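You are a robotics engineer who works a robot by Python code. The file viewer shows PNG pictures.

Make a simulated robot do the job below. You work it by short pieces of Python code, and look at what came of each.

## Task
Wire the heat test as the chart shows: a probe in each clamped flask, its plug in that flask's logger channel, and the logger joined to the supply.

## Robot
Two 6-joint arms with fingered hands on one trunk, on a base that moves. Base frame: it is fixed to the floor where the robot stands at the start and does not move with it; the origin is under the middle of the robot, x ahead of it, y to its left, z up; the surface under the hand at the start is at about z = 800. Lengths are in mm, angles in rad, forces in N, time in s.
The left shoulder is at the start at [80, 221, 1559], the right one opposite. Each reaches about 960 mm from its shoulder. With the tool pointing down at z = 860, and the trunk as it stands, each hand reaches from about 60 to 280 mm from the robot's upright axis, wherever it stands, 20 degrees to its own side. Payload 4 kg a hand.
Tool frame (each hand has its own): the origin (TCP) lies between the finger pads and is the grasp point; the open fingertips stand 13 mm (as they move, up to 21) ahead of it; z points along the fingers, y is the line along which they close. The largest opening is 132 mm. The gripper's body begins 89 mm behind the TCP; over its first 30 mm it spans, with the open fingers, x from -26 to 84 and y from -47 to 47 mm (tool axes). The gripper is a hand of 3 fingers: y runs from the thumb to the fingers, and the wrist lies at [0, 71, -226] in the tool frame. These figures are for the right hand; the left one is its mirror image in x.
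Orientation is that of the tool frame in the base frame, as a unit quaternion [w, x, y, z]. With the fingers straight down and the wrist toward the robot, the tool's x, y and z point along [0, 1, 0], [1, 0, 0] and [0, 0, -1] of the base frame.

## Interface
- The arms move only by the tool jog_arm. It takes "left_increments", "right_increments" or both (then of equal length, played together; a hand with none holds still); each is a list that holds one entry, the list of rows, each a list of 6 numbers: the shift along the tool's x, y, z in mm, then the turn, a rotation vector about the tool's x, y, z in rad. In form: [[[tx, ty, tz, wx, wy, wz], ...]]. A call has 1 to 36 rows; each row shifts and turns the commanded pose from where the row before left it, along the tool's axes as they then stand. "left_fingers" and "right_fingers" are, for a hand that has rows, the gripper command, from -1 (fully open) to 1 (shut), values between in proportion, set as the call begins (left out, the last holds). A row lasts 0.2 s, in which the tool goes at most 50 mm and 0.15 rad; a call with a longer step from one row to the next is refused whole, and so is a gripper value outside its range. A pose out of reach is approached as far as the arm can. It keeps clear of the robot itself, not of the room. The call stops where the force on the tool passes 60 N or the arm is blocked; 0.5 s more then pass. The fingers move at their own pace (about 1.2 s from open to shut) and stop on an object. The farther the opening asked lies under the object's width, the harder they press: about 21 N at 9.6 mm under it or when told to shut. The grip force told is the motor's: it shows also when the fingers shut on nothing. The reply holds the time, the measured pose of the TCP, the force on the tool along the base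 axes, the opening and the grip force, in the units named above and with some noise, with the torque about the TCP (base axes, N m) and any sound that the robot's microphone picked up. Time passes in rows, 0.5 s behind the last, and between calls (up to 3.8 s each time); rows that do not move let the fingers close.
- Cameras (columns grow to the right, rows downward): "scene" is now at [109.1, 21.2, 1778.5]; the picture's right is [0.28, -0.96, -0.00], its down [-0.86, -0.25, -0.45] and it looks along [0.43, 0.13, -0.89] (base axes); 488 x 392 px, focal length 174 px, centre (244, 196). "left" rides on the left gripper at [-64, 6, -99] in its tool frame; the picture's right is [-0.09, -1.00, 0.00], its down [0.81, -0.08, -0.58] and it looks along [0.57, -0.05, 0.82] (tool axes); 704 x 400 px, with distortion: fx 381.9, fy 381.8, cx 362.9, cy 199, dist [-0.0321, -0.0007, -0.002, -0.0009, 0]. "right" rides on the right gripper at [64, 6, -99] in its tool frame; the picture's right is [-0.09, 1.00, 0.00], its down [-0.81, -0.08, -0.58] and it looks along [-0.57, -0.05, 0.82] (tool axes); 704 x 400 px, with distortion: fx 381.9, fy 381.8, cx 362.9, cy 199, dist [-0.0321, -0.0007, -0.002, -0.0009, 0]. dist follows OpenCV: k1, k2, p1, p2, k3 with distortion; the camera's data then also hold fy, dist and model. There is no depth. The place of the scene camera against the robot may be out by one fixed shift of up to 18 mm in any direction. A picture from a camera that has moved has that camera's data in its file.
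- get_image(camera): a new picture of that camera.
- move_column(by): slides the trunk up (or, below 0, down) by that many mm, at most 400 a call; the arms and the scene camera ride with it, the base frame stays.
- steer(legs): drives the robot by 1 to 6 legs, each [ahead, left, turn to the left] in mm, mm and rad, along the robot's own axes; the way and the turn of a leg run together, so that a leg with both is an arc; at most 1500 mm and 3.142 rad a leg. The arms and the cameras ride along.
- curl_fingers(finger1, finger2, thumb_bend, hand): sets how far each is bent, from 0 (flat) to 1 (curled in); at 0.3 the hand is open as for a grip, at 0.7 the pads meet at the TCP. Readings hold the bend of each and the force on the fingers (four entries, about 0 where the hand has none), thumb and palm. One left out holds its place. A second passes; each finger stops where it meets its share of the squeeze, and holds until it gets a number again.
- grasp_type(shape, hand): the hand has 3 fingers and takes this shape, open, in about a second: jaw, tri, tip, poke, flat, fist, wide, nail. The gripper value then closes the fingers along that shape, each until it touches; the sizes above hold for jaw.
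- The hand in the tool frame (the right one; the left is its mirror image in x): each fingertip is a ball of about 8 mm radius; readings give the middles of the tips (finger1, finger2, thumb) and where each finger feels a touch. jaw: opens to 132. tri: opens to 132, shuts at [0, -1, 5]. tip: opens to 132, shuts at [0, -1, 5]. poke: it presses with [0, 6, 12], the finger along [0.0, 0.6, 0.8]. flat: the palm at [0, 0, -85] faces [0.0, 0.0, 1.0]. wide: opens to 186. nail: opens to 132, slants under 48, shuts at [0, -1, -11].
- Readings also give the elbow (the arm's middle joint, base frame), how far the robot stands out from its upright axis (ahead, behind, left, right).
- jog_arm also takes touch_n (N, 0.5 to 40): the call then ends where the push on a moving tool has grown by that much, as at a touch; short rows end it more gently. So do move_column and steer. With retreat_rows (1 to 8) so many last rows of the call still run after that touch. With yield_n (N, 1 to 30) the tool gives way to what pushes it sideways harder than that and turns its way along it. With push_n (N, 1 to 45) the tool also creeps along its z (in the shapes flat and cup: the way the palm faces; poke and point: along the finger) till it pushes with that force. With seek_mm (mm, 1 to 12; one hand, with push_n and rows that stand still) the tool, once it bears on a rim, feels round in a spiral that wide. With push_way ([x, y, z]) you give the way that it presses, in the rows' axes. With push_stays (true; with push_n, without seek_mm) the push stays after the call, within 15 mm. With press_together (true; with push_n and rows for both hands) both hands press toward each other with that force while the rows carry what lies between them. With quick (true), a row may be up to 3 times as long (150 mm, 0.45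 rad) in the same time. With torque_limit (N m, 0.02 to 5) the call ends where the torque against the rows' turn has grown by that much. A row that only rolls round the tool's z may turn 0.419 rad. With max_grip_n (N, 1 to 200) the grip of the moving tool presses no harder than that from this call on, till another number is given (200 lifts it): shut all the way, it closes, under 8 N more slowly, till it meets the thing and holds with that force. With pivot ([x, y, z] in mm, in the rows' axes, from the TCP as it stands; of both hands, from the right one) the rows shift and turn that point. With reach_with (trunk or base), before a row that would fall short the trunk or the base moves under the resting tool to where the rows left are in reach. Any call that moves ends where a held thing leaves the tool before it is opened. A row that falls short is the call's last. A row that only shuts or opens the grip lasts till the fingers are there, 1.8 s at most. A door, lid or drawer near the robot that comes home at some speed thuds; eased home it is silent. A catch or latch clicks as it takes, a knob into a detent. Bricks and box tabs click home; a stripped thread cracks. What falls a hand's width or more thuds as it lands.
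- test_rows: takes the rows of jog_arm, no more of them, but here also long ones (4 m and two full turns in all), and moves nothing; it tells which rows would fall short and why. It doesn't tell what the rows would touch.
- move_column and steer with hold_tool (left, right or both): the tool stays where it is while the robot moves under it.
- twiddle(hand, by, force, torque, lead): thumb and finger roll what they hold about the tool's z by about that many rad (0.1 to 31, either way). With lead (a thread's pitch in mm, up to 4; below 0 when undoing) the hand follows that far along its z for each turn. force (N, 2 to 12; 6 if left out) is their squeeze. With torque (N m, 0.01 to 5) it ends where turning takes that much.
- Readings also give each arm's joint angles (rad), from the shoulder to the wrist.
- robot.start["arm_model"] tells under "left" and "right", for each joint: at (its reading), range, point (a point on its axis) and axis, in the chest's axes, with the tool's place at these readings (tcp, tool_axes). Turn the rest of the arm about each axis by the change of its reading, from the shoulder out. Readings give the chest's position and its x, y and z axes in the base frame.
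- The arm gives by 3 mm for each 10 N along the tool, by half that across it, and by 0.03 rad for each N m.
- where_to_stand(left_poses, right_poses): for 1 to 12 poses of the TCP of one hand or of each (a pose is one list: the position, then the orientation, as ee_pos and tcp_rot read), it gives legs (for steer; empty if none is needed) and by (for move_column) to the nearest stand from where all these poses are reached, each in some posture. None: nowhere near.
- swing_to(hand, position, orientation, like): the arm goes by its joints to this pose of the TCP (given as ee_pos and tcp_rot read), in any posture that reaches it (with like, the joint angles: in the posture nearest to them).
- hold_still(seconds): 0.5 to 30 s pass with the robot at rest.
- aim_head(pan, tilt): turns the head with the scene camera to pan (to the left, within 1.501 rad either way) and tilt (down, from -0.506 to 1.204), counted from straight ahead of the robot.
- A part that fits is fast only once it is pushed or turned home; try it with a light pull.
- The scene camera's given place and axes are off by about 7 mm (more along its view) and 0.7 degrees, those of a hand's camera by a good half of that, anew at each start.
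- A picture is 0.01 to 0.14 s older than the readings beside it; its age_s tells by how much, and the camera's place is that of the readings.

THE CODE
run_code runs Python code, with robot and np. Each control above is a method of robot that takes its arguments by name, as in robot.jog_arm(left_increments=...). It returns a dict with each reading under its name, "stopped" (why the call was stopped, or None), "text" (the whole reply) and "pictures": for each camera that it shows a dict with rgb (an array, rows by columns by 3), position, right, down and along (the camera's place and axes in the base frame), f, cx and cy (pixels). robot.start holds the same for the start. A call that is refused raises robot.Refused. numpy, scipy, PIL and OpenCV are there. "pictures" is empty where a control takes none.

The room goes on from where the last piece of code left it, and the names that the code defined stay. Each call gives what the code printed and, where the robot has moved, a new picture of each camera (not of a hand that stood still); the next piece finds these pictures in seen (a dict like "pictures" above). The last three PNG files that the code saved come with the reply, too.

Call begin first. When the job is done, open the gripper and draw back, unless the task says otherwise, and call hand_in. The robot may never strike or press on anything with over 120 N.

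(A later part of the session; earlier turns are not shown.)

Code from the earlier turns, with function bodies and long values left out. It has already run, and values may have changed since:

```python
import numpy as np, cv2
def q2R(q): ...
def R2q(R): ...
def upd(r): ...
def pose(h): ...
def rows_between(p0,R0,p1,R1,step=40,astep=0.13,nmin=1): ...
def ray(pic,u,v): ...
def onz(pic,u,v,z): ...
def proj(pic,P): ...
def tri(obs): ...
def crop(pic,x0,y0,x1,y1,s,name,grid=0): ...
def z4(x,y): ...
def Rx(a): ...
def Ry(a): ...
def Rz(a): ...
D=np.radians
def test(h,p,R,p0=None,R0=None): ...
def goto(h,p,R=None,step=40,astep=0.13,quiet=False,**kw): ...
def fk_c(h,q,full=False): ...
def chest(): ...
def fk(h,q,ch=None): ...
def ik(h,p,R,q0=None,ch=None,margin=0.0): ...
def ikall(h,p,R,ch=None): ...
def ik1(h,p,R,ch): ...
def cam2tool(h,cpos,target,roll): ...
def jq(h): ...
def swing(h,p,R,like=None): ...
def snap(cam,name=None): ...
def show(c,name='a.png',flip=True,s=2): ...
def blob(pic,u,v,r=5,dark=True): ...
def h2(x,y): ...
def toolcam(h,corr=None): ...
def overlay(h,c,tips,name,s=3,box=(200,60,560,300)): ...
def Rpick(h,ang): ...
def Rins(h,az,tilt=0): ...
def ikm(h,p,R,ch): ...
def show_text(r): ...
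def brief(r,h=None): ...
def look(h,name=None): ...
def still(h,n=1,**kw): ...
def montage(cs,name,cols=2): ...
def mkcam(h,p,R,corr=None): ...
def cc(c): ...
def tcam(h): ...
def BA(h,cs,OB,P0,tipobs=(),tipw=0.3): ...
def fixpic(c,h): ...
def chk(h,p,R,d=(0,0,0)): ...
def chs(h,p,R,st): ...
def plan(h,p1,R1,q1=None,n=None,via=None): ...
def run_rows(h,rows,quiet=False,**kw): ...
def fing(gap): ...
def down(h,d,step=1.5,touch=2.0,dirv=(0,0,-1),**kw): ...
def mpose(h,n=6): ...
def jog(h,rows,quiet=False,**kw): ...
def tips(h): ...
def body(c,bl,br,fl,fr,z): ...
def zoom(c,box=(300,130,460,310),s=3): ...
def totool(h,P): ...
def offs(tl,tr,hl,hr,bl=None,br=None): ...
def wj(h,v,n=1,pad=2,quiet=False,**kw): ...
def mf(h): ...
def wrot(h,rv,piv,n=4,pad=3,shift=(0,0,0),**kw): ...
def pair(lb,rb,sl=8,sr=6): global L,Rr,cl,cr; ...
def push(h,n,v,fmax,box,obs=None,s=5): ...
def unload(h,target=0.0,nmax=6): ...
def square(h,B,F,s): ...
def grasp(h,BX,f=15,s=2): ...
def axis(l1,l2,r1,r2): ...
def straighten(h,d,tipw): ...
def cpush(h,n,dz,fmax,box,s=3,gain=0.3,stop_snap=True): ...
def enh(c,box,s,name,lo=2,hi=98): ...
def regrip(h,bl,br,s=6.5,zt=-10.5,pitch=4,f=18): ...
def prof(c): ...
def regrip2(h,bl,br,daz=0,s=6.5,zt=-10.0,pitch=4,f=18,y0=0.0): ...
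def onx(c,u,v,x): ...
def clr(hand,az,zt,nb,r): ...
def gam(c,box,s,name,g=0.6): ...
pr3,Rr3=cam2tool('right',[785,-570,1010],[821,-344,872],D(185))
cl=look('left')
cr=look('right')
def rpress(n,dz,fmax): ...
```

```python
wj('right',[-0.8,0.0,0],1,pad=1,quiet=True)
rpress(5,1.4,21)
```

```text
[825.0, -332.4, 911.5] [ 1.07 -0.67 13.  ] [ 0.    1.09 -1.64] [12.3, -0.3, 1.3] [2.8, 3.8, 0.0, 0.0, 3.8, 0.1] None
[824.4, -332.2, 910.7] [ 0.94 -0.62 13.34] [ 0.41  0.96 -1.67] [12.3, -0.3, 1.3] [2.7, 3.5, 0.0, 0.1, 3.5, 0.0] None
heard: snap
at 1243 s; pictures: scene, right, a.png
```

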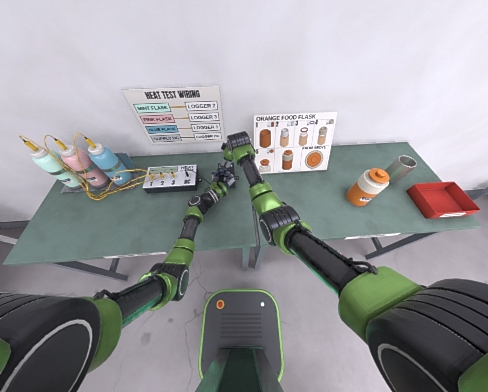

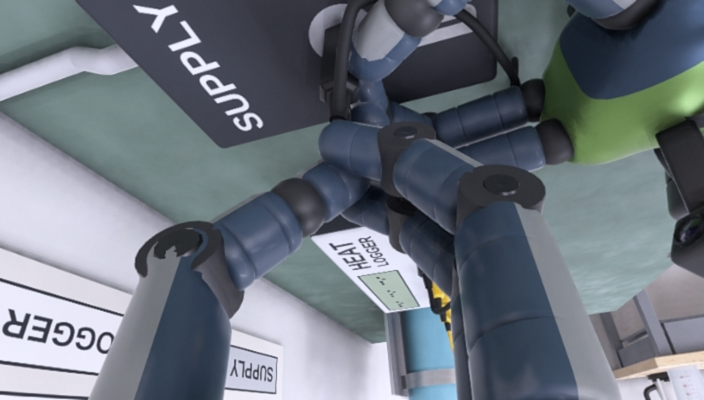

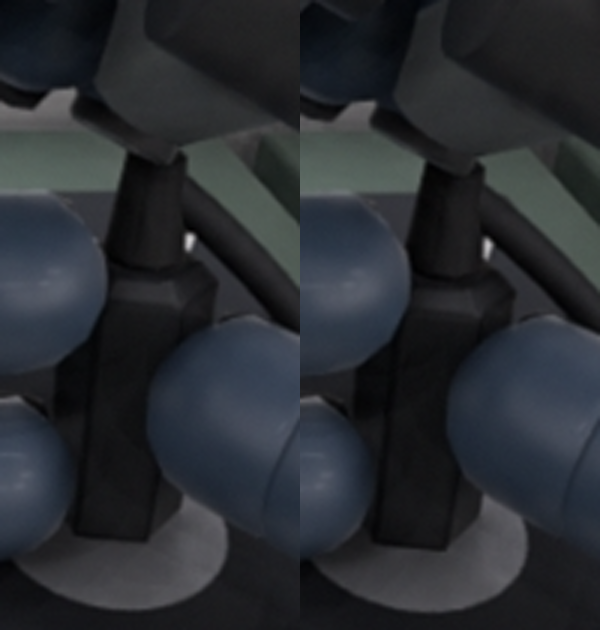

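```python
rpress(5,1.2,18)
```

```text
[824.1, -332.0, 910.3] [ 0.35 -1.28 14.77] [ 0.58  1.41 -0.74] [12.3, -0.3, 1.3] [2.1, 2.3, 0.1, 0.1, 1.9, 0.1] None
[823.9, -331.8, 909.8] [ 0.04 -0.66 14.92] [ 0.93  0.78 -0.44] [10.9, -0.8, 0.7] [1.6, 2.0, 0.1, 0.0, 2.1, 0.0] None
[823.6, -331.5, 909.4] [-0.4  -1.06 16.21] [ 0.8  1.1 -1.1] [11.7, -0.7, -0.4] [1.6, 2.1, 0.1, 0.1, 1.7, 0.0] None
[824.3, -331.1, 909.1] [-1.33 -1.51 18.46] [0.08 1.59 0.47] [11.7, -0.7, -0.4] [1.4, 1.3, 0.0, 0.0, 0.8, 0.0] None
at 1248 s; pictures: scene, a.png
```

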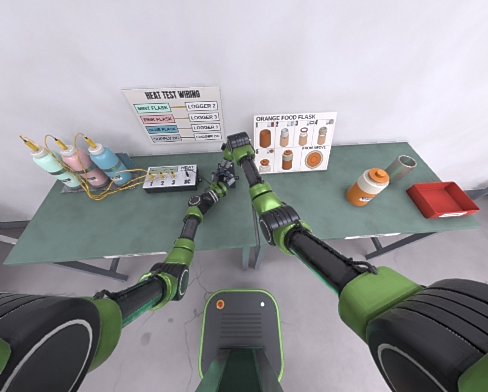

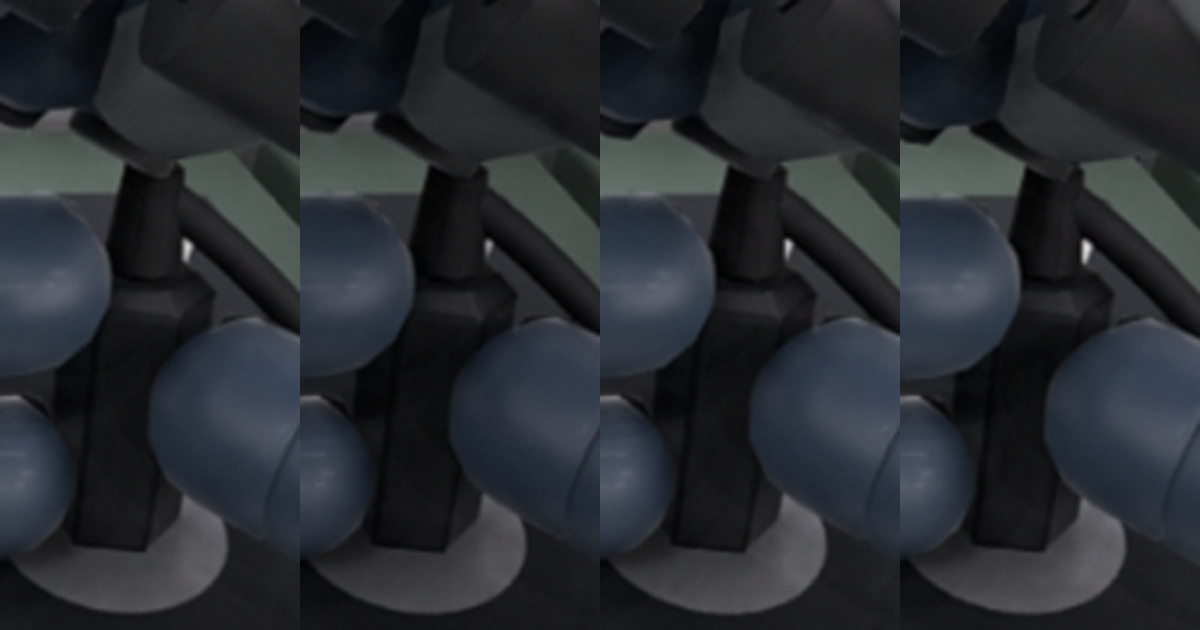

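```python
wj('right',[0,0,6],3,pad=2,quiet=True);print(mf('right'))
r=upd(robot.jog_arm(left_increments=[[[0]*6]*6],left_fingers=fing(24),max_grip_n=200));tips('left');show_text(r);print(mf('left'))
r=wj('right',[0,0,16],6,pad=1);show_text(r)
r=wj('right',[0,0,25],3,pad=2);show_text(r)
cl=look('left');cr=look('right');show(cl,'l.png',flip=False);show(cr,'r.png')
```

```text
[ 1.   -1.25  9.35]
tips [[-11.3, 19.8, -11.4], [12.1, 19.8, -11.2], [0.4, -22.5, -12.2]] ff [0.0, 0.2, 0.1, 0.0, 0.1, 0.0] gap 25.0 gf 0.1 []
[0.11 1.91 0.95]
right pos [821.3, -332.2, 920.9] q [0.143, -0.646, 0.734, 0.152] F [0.3, 0.8, 0.2] M [0.01, -0.02, -0.02] gap 0.0 gf 21.0
right pos [822.6, -331.8, 946.2] q [0.143, -0.646, 0.734, 0.152] F [0.9, -0.3, -0.4] M [0.04, -0.03, 0.0] gap 0.0 gf 20.9
at 1253 s; pictures: scene, right, left, l.png, r.png
```

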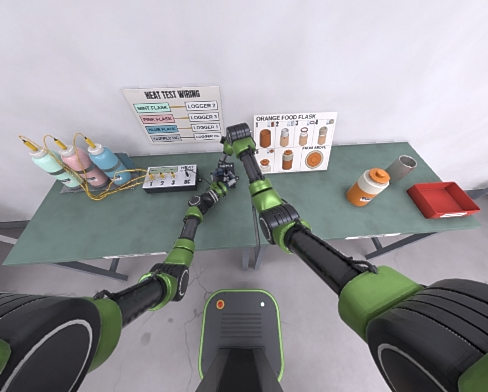

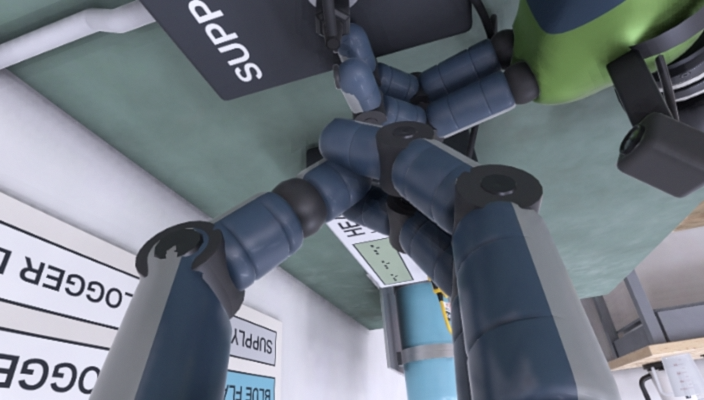

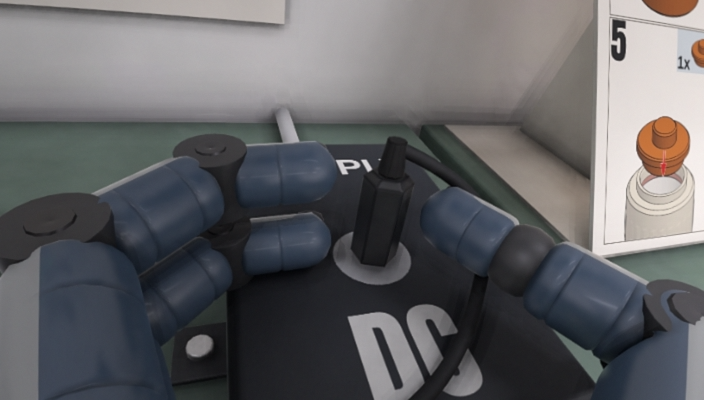

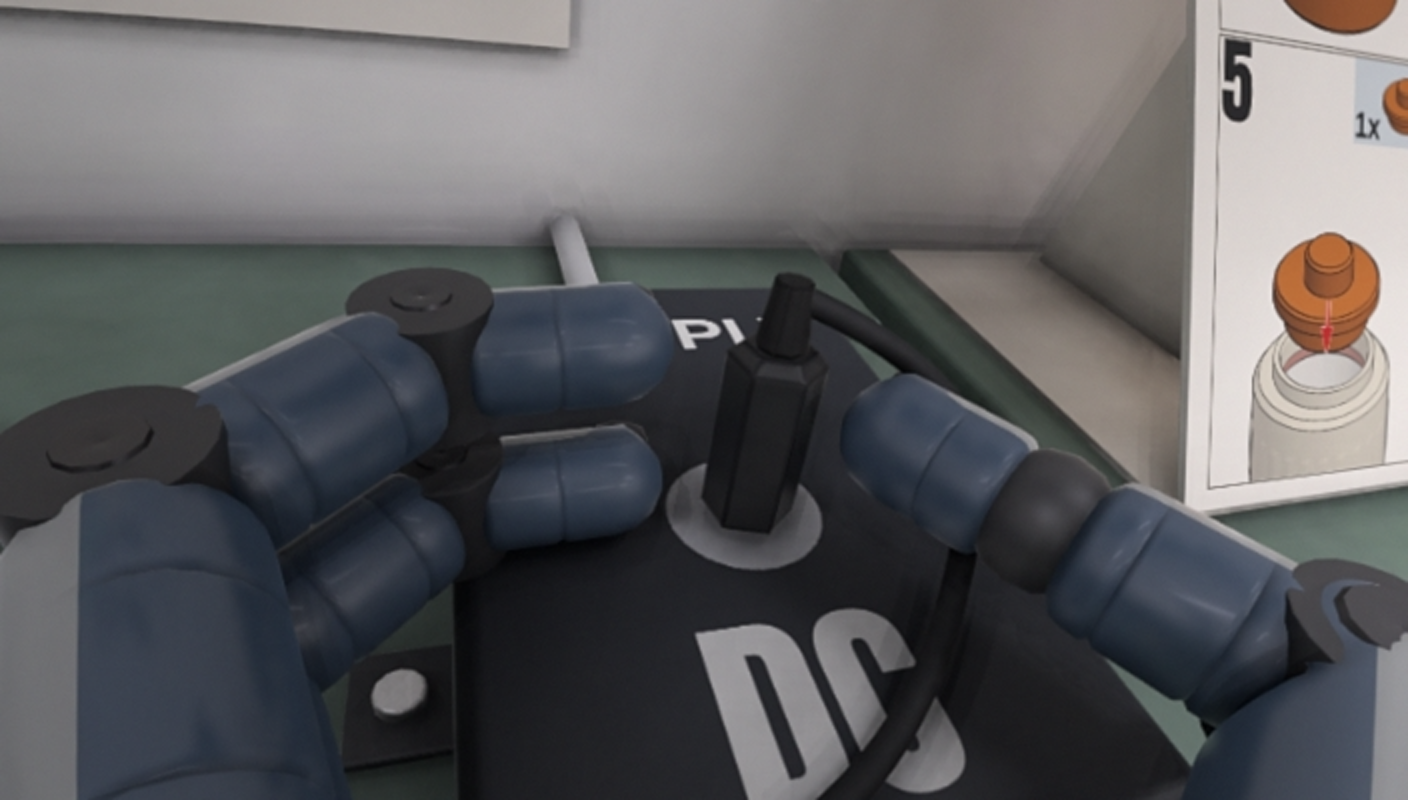

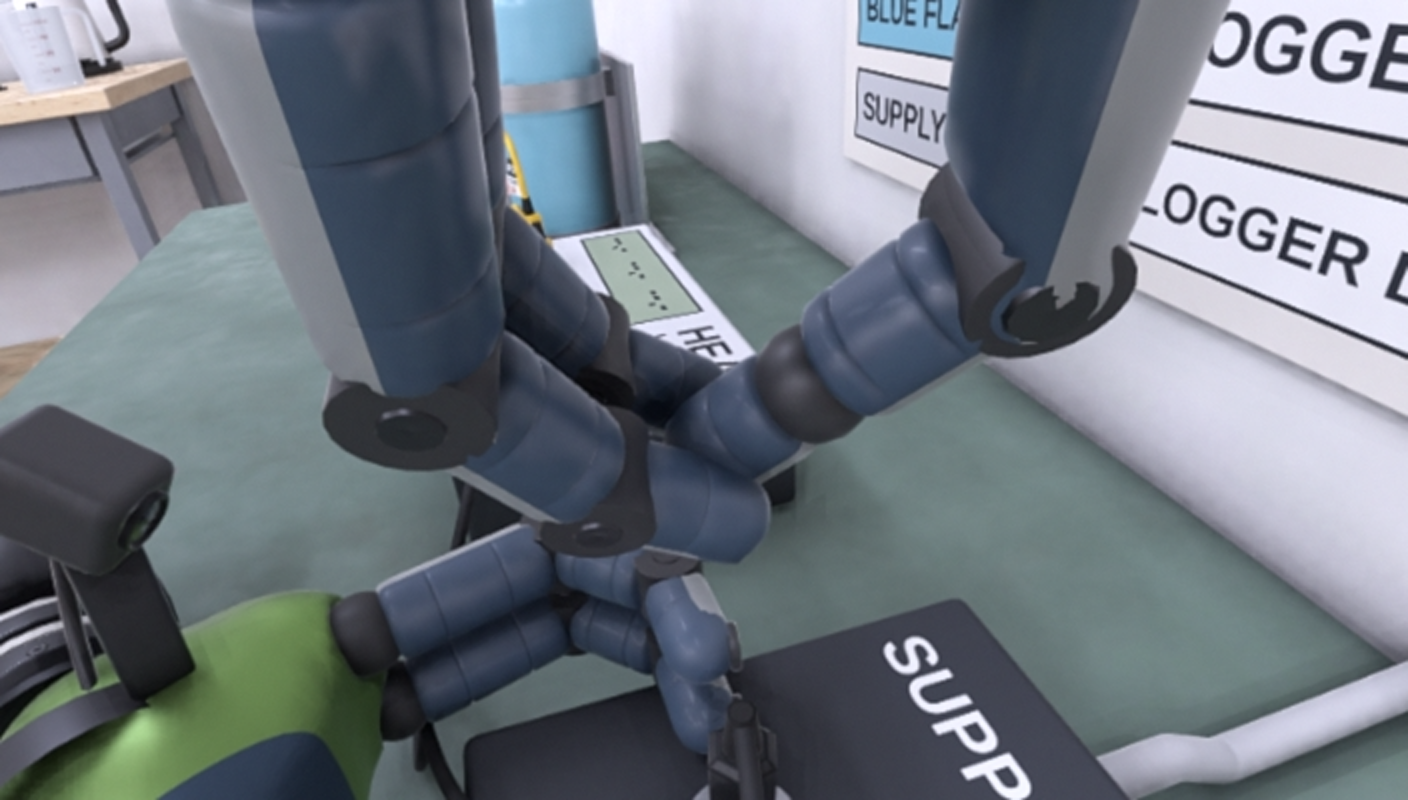

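```python
goto('right',pr3+[-10,5,45],Rr3,step=20,right_fingers=-1.0) if False else None
goto('right',pr3+[-10,5,45],Rr3,step=20)
r=upd(robot.jog_arm(right_increments=[[[0]*6]*6],right_fingers=-1.0))
r=wj('left',[0,0,5],2,pad=1);show_text(r)
z=pose('left')[1][:,2]
r=wj('left',-z*22+[0,0,6],8,pad=2,touch_n=4);show_text(r)
cl=look('left');cr=look('right');show(cl,'l.png',flip=False);show(cr,'r.png')
```

```text
right pos [791.4, -466.8, 990.3] q [0.144, -0.646, 0.734, 0.152] F [-0.2, -0.2, 0.6] M [-0.01, 0.01, 0.0] gap 0.0 gf 20.9
left pos [825.1, -344.5, 880.1] q [0.71, 0.061, 0.696, -0.088] F [-0.5, -0.4, -1.2] M [0.03, 0.0, 0.03] gap 23.9 gf 0.0
left pos [803.9, -339.9, 886.4] q [0.711, 0.059, 0.696, -0.088] F [1.0, 0.4, -0.2] M [-0.02, -0.01, 0.01] gap 23.9 gf 0.0
at 1261 s; pictures: scene, right, left, l.png, r.png
```

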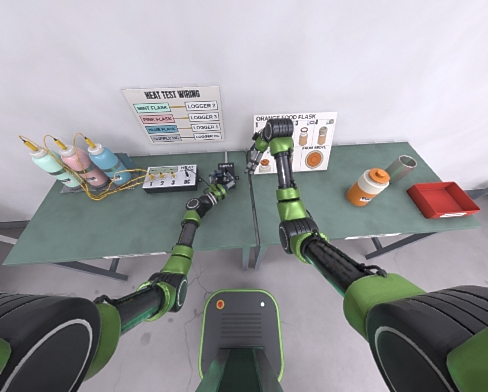

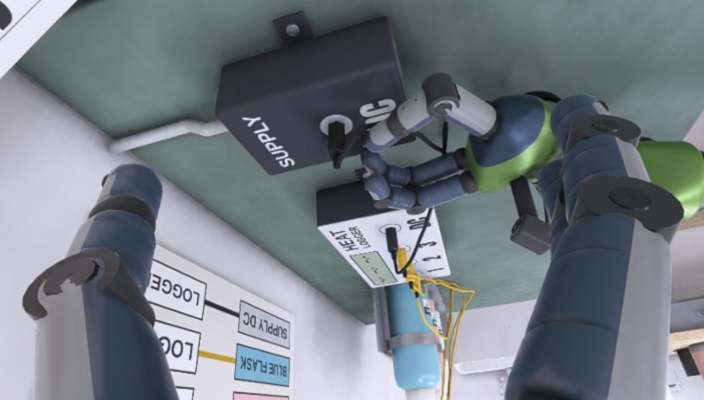

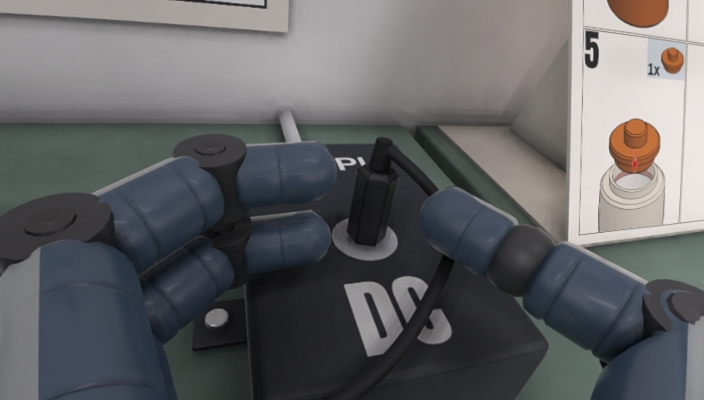

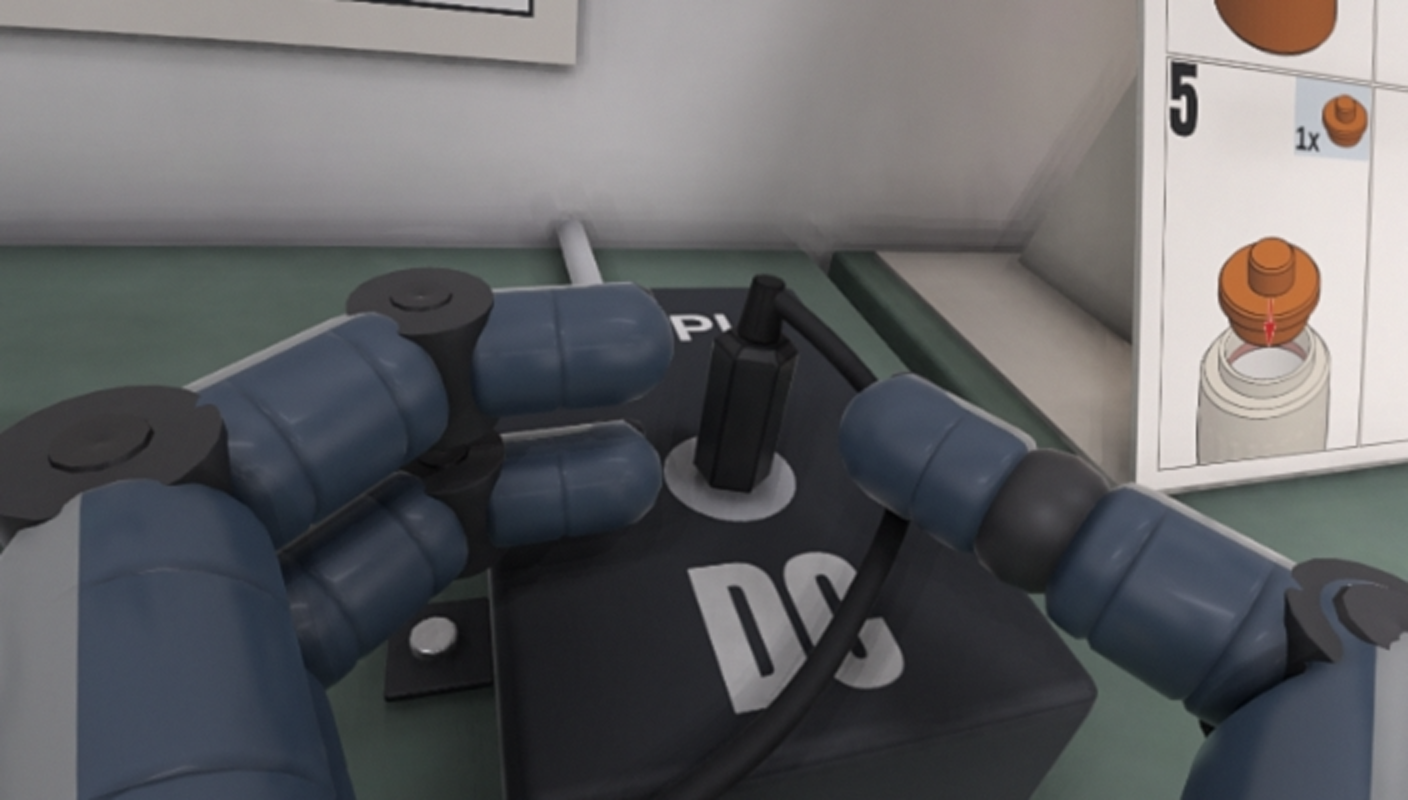

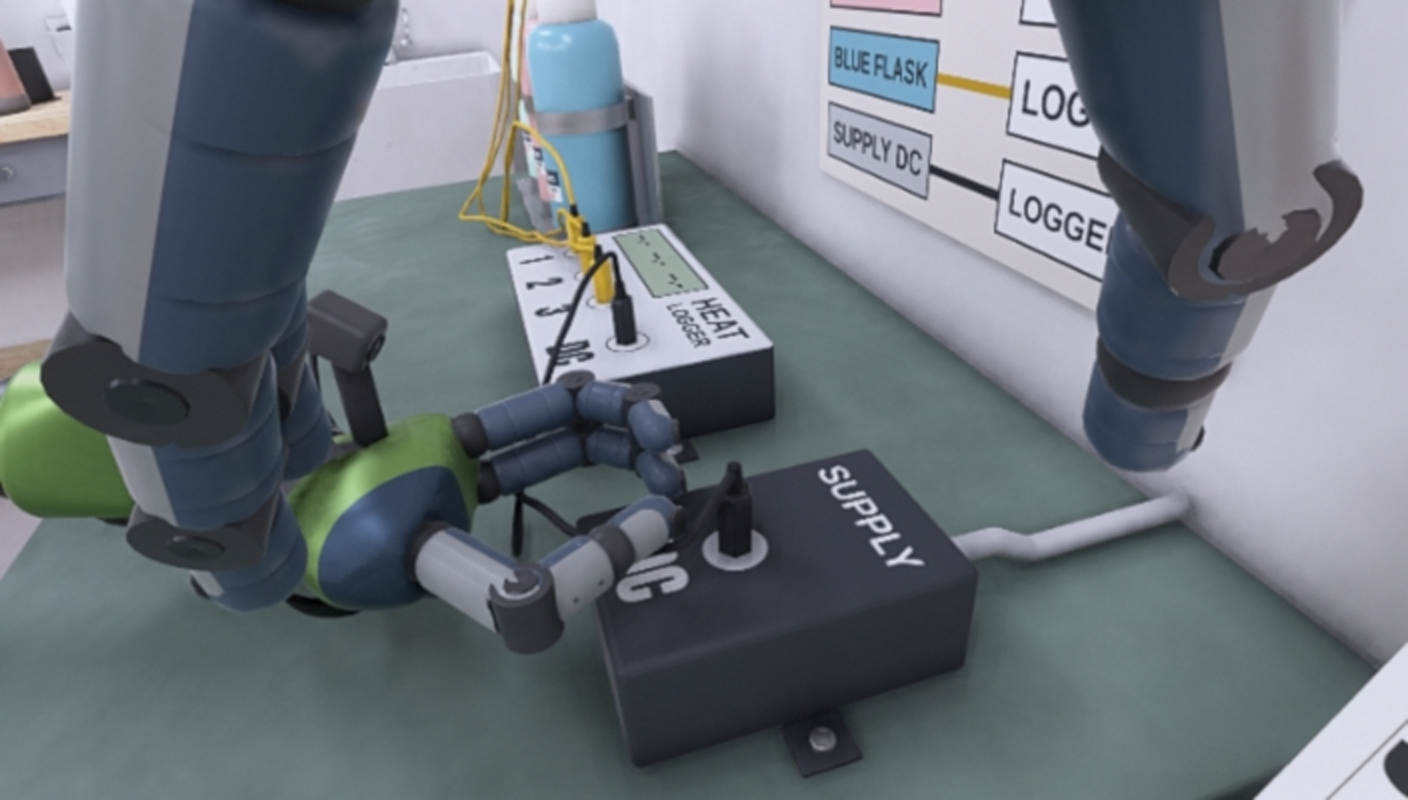

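```python
r=wj('left',[-35,6,35],8,pad=0,touch_n=4);show_text(r)
r=goto('left',[690,-310,965],step=20);show_text(r)
cl=look('left');cr=look('right');show(cl,'l.png',flip=False);show(cr,'r.png')
```

```text
left pos [769.2, -333.3, 921.1] q [0.711, 0.059, 0.696, -0.088] F [-0.1, 0.4, 0.1] M [-0.06, -0.02, -0.02] gap 23.9 gf 0.1
left pos [689.3, -308.9, 964.5] q [0.711, 0.059, 0.696, -0.088] F [0.3, -0.5, -0.9] M [0.04, 0.04, 0.0] gap 23.9 gf 0.1
at 1264 s; pictures: scene, left, l.png, r.png
```

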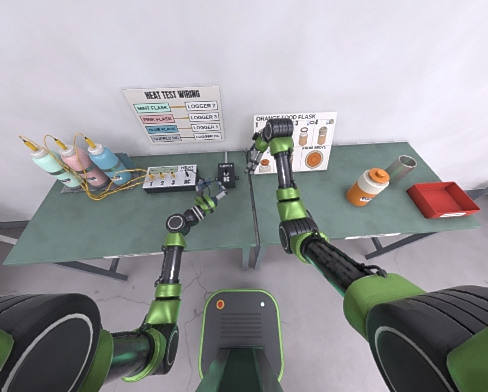

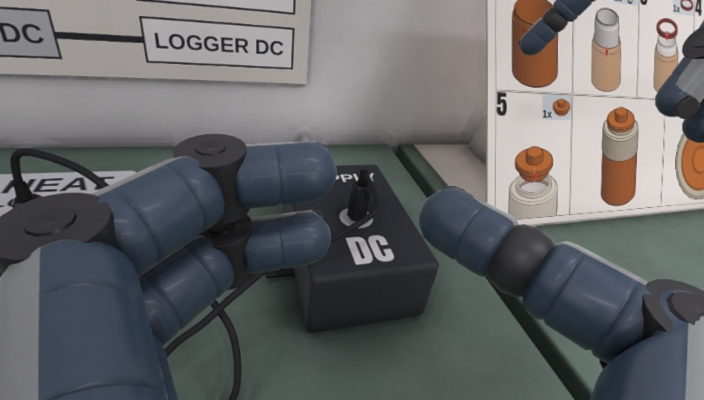

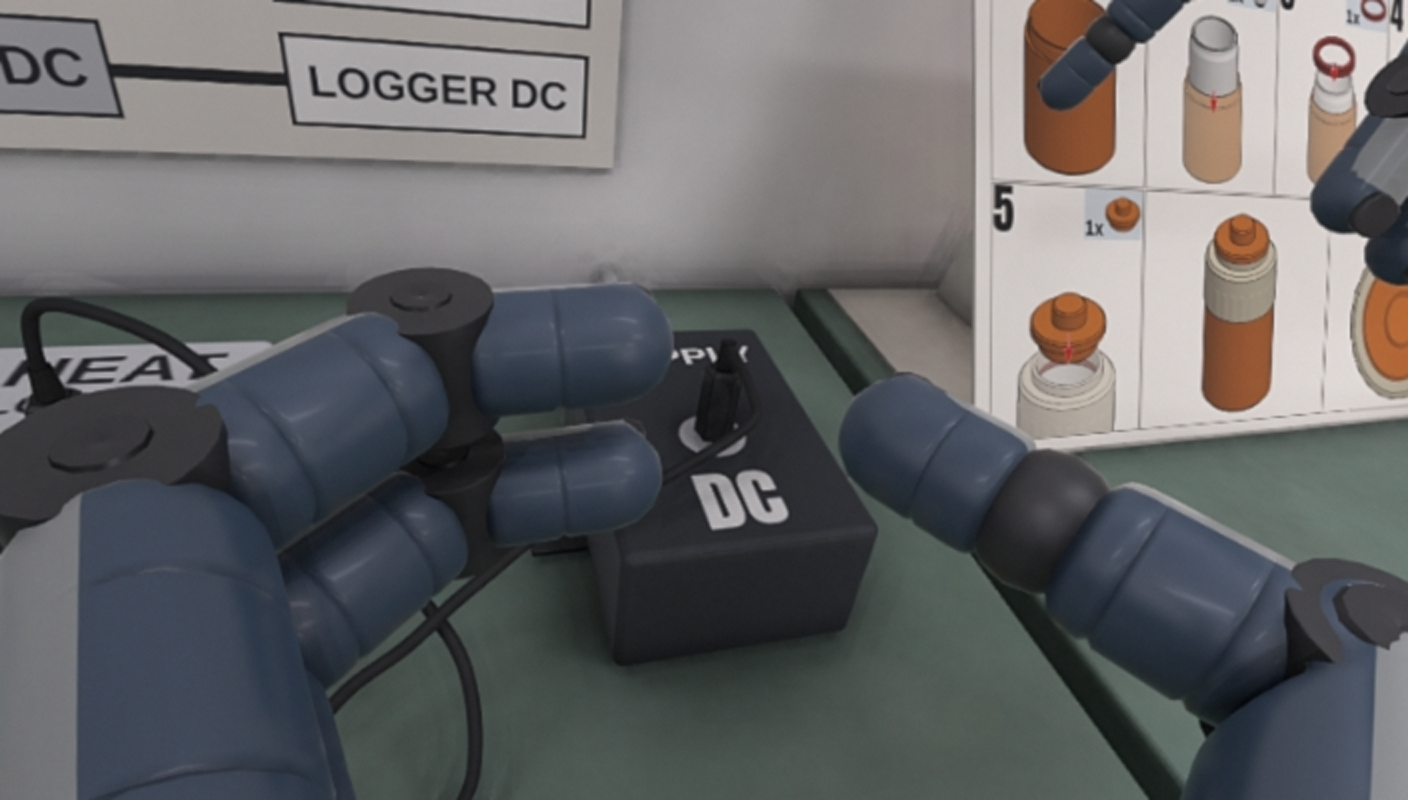

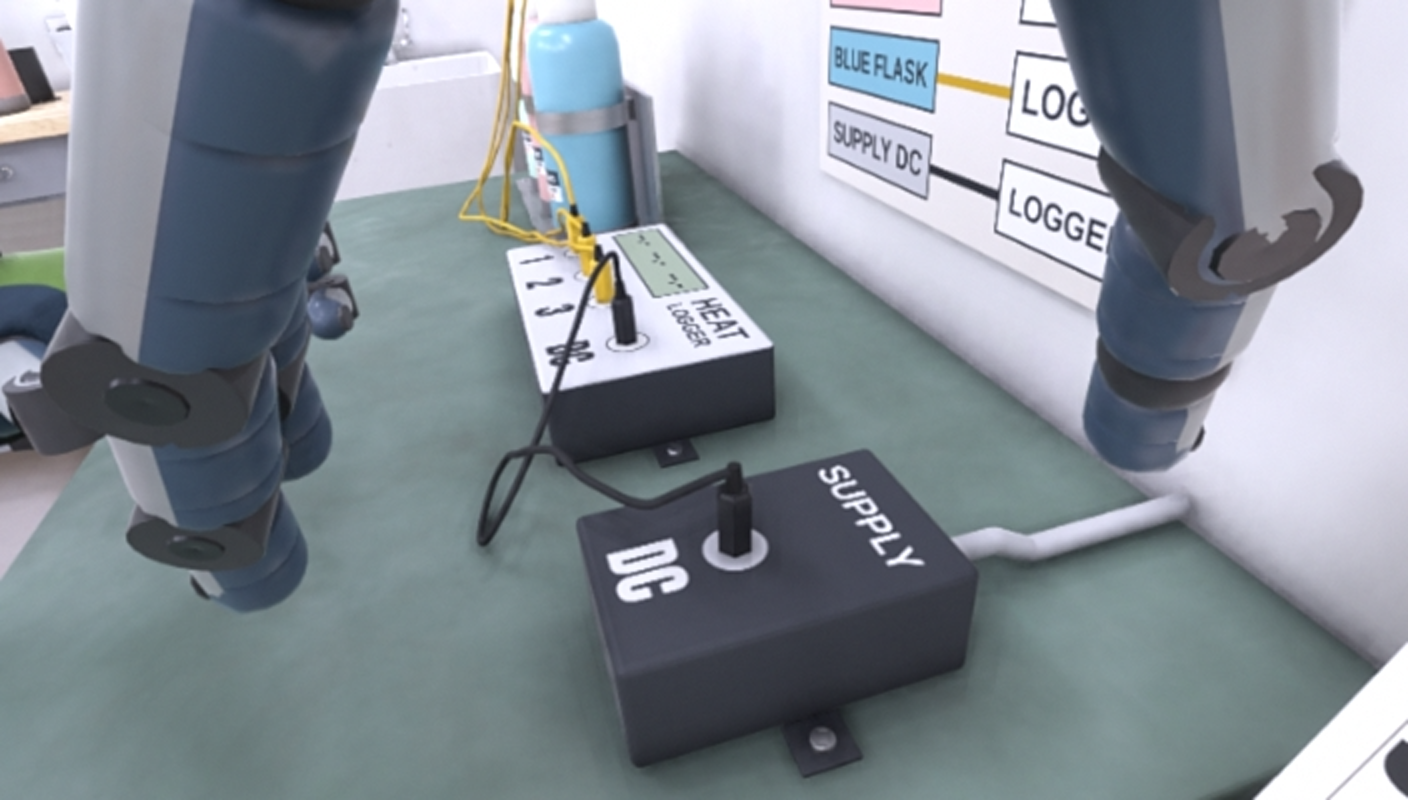

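```python
r=upd(robot.jog_arm(left_increments=[[[0]*6]*6],left_fingers=-1.0))
Rv=Rins('left',D(5));pv=np.array([690,-135,950.])
print(ik('left',pv,Rv,jq('left')))
rows,path,w=plan('left',pv,Rv,jq('left'));print(w,len(rows))
run_rows('left',rows)
cl=look('left');show(cl,'l.png',flip=False);gam(cl,(180,150,540,330),4,'a.png',0.7)
```

```text
(array([ 0.389, -0.198,  0.   ,  1.837,  1.525, -0.999,  0.083]), 0.006053774773922459)
0.00605377477381613 5
left pos [690.6, -134.7, 951.6] q [0.708, -0.029, 0.705, 0.032] F [0.3, -0.1, 1.1] M [-0.01, 0.0, 0.02] gap 131.9 gf 0.1
[ 0.393 -0.206  0.     1.85   1.525 -1.004  0.079]
at 1268 s; pictures: scene, left, l.png, a.png
```

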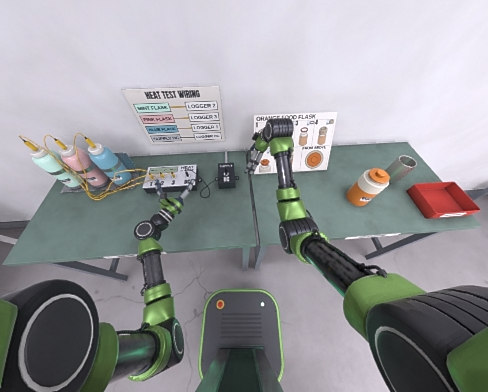

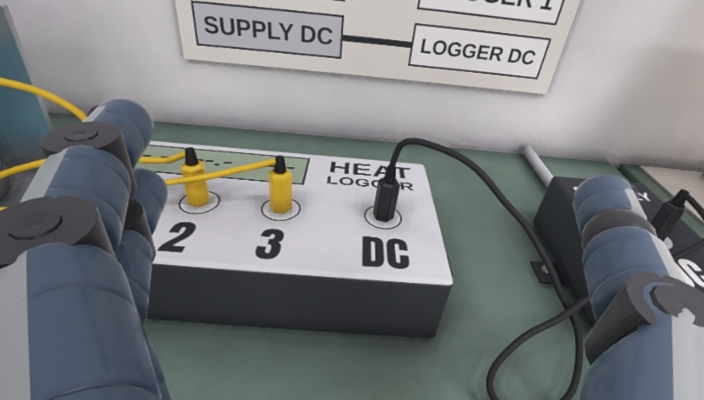

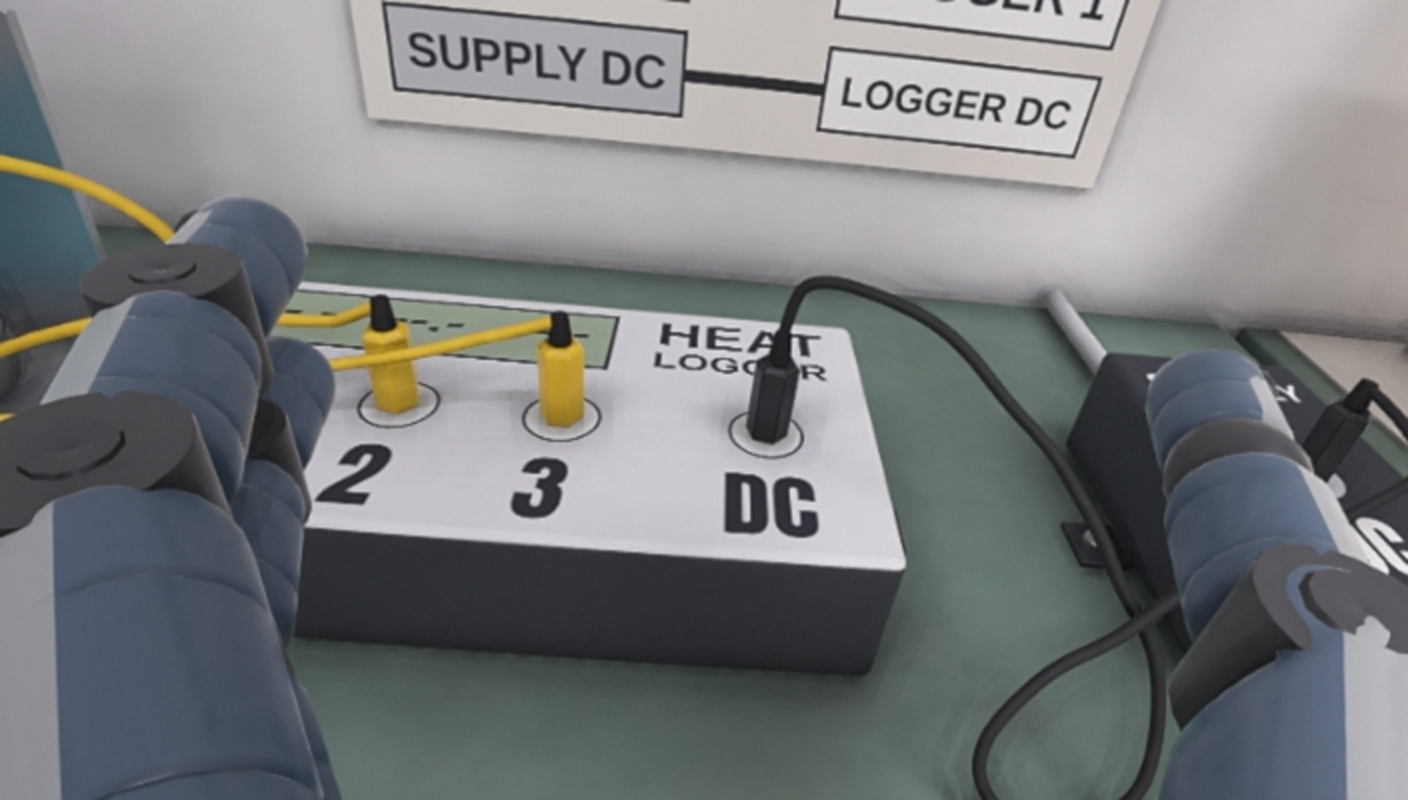

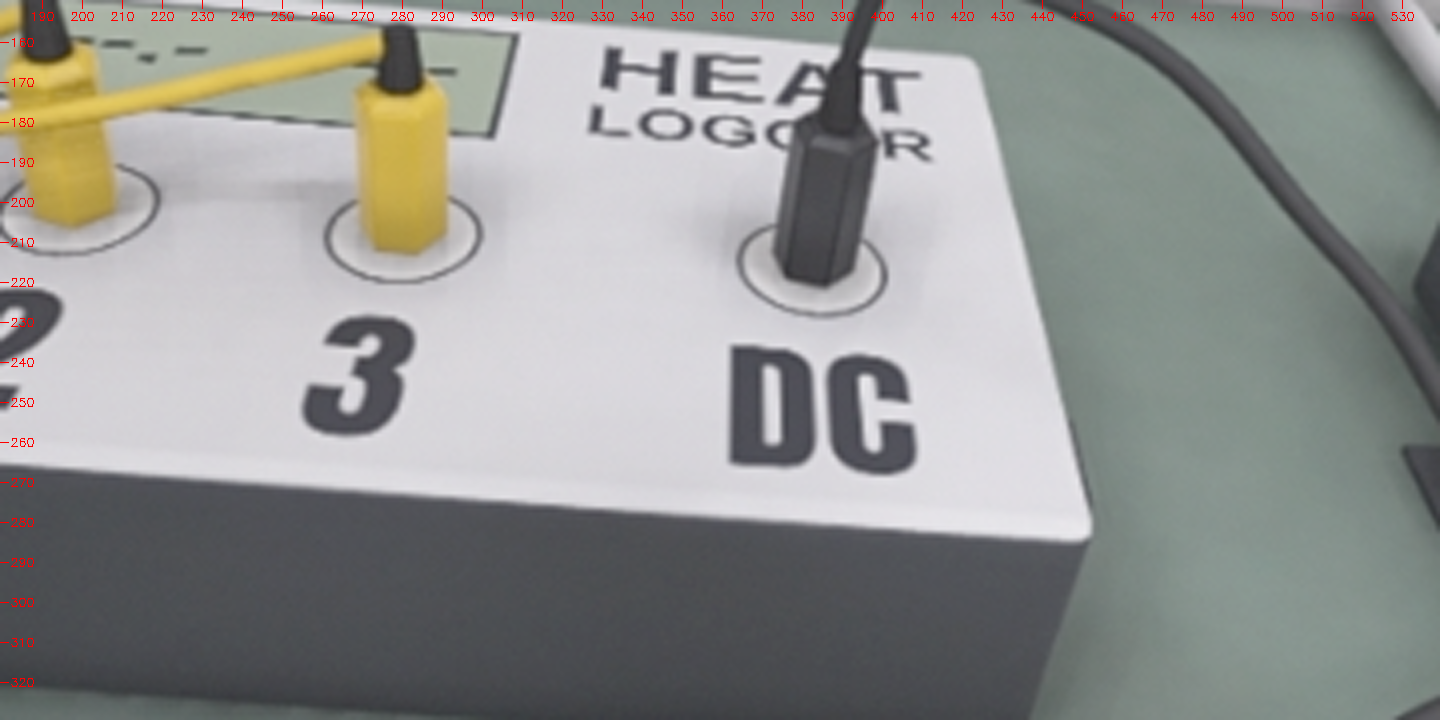

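```python
goto('right',[620,-600,1080],step=30)
Rv=Rins('left',D(38));pv=np.array([620,-90,1040.])
q,e=ik('left',pv,Rv,jq('left'));print(q,e)
if e<2:
    rows,path,w=plan('left',pv,Rv,q,via=[-20,0,15]);print(w,len(rows))
    run_rows('left',rows)
cl=look('left');show(cl,'l.png',flip=False)
```

```text
right pos [619.2, -600.3, 1079.2] q [0.145, -0.645, 0.735, 0.151] F [-0.5, -0.2, -0.4] M [0.02, 0.03, 0.01] gap 131.5 gf 0.2
[ 0.12  -0.403  0.     2.259  0.496 -0.325  1.097] 0.00629593729654762
0.006316075646269743 11
left pos [619.9, -89.9, 1040.4] q [0.667, -0.23, 0.67, 0.229] F [-0.3, -0.5, 0.2] M [0.0, 0.0, 0.03] gap 131.9 gf 0.1
[ 0.126 -0.414  0.     2.274  0.51  -0.33   1.087]
at 1273 s; pictures: scene, right, left, l.png
```

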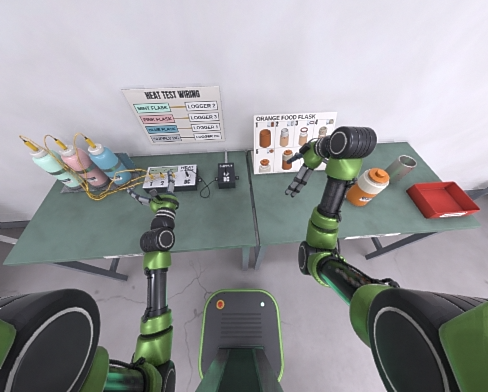

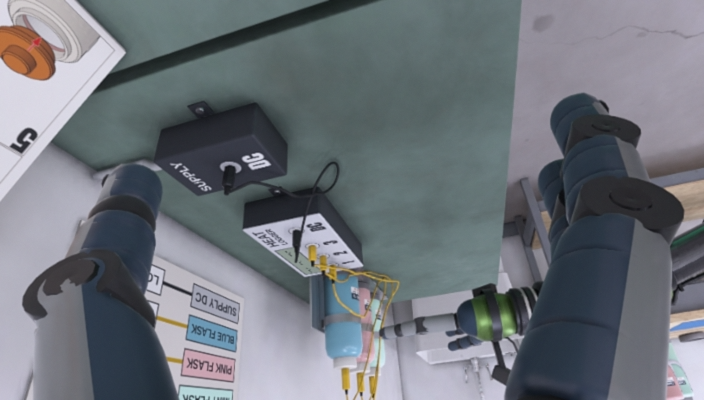

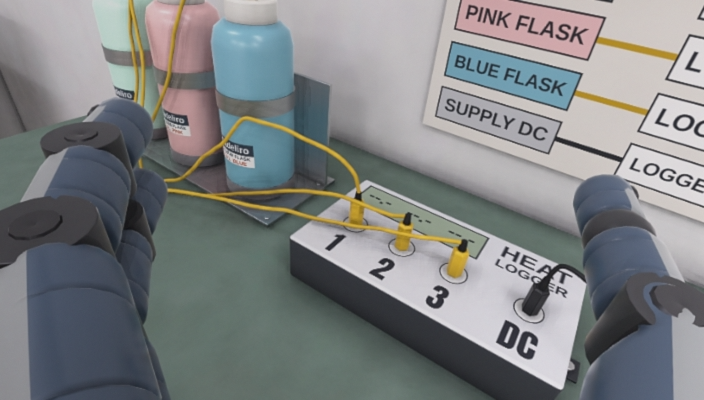

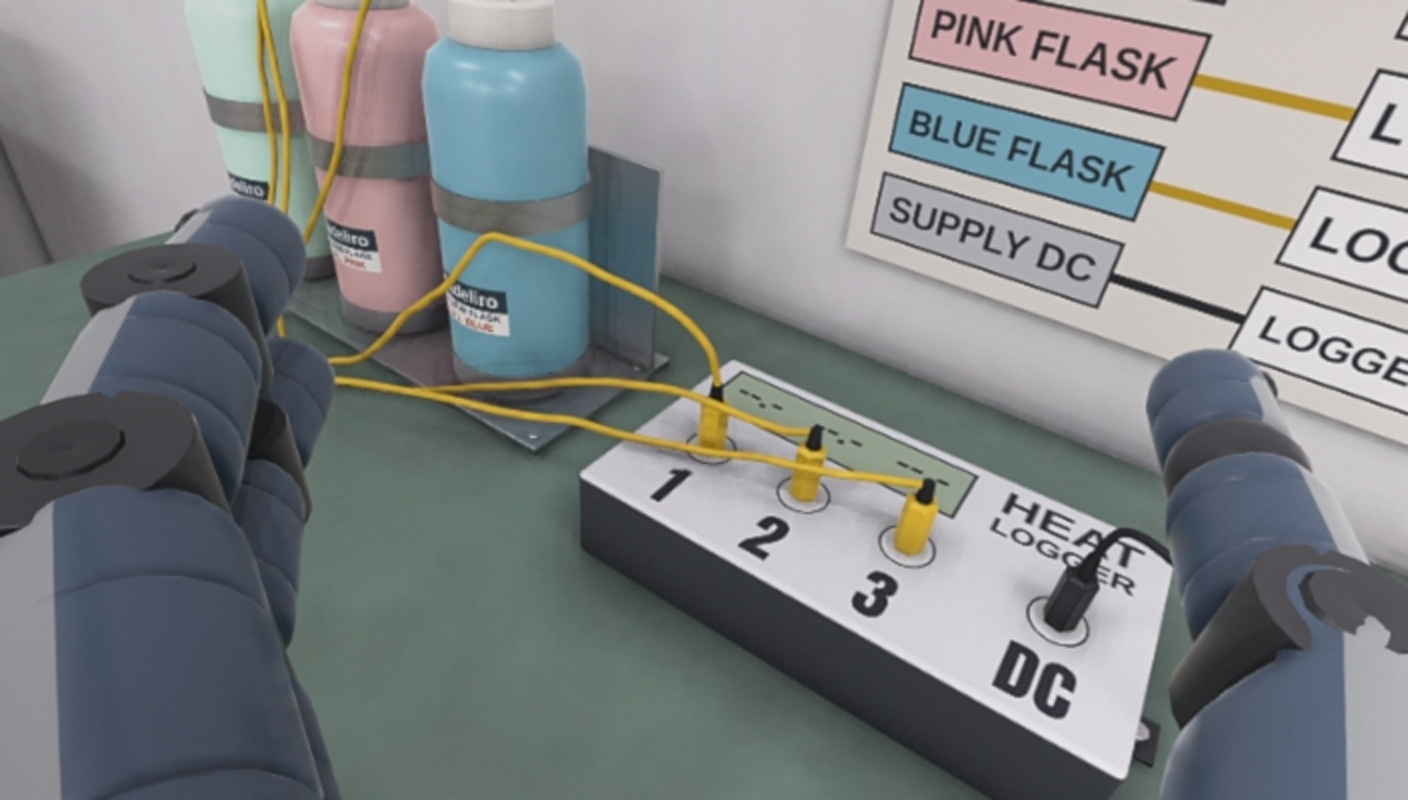

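```python
pv=np.array([640,-50,1150.]);Rv=Rins('left',D(45),D(-8))
q,e=ik('left',pv,Rv,jq('left'));print(q,e,Rv[:,2])
if e<2:
    rows,path,w=plan('left',pv,Rv,q);print(w,len(rows))
    run_rows('left',rows)
cl=look('left');show(cl,'l.png',flip=False)
```

```text
[ 0.163 -0.224  0.     2.365  0.171 -0.471  1.337] 0.006306996640830106 [0.7   0.7   0.139]
0.006317398378405264 3
left pos [640.0, -51.2, 1149.4] q [0.698, -0.251, 0.606, 0.289] F [-0.1, 0.4, 0.4] M [0.04, 0.01, -0.01] gap 131.9 gf 0.0
[ 0.164 -0.237  0.     2.379  0.178 -0.466  1.33 ]
at 1274 s; pictures: scene, left, l.png
```

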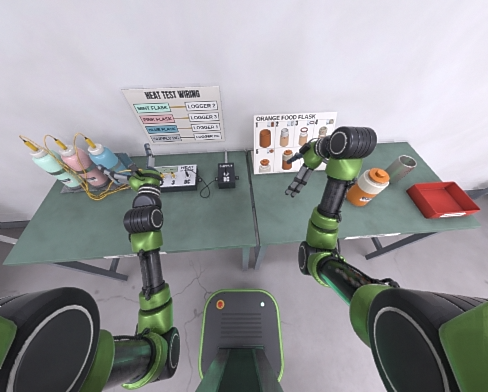

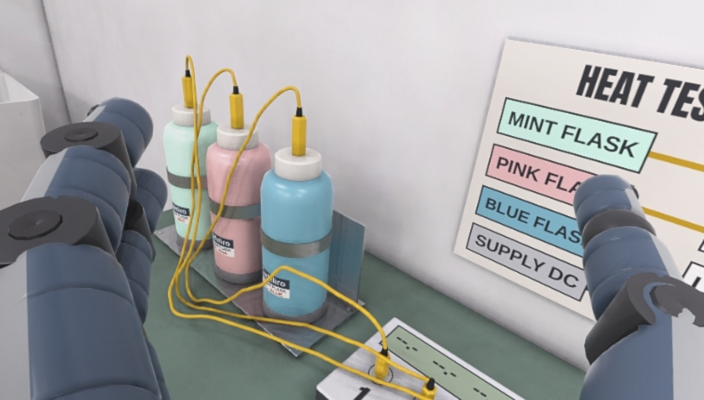

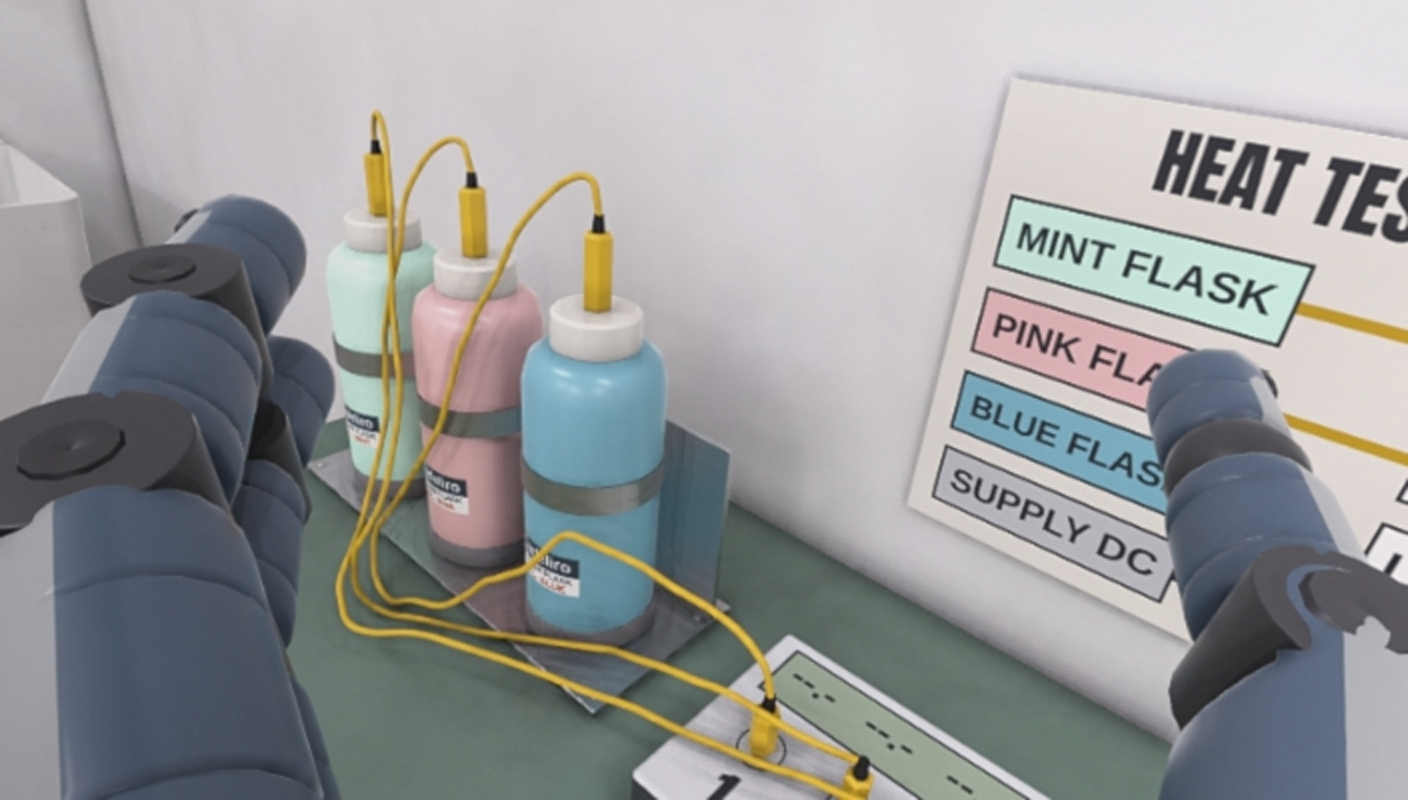

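```python
crop(cl,150,130,290,340,6,'a.png',10)
r=upd(robot.steer(legs=[[-150,0,0]]));print(r['stopped']);show_text(r)
r=upd(robot.hold_still(seconds=2));show_text(r);print(pose('left')[0],pose('right')[0],r['left_finger_gap'],r['right_finger_gap'])
sc=snap('scene');crop(sc,20,90,300,230,5,'s.png',20)
```

```text
None
[ 492.   -50.9 1148.2] [ 468.7 -600.4 1080.2] 131.9 131.5
at 1278 s; pictures: scene, right, left, a.png, s.png
```

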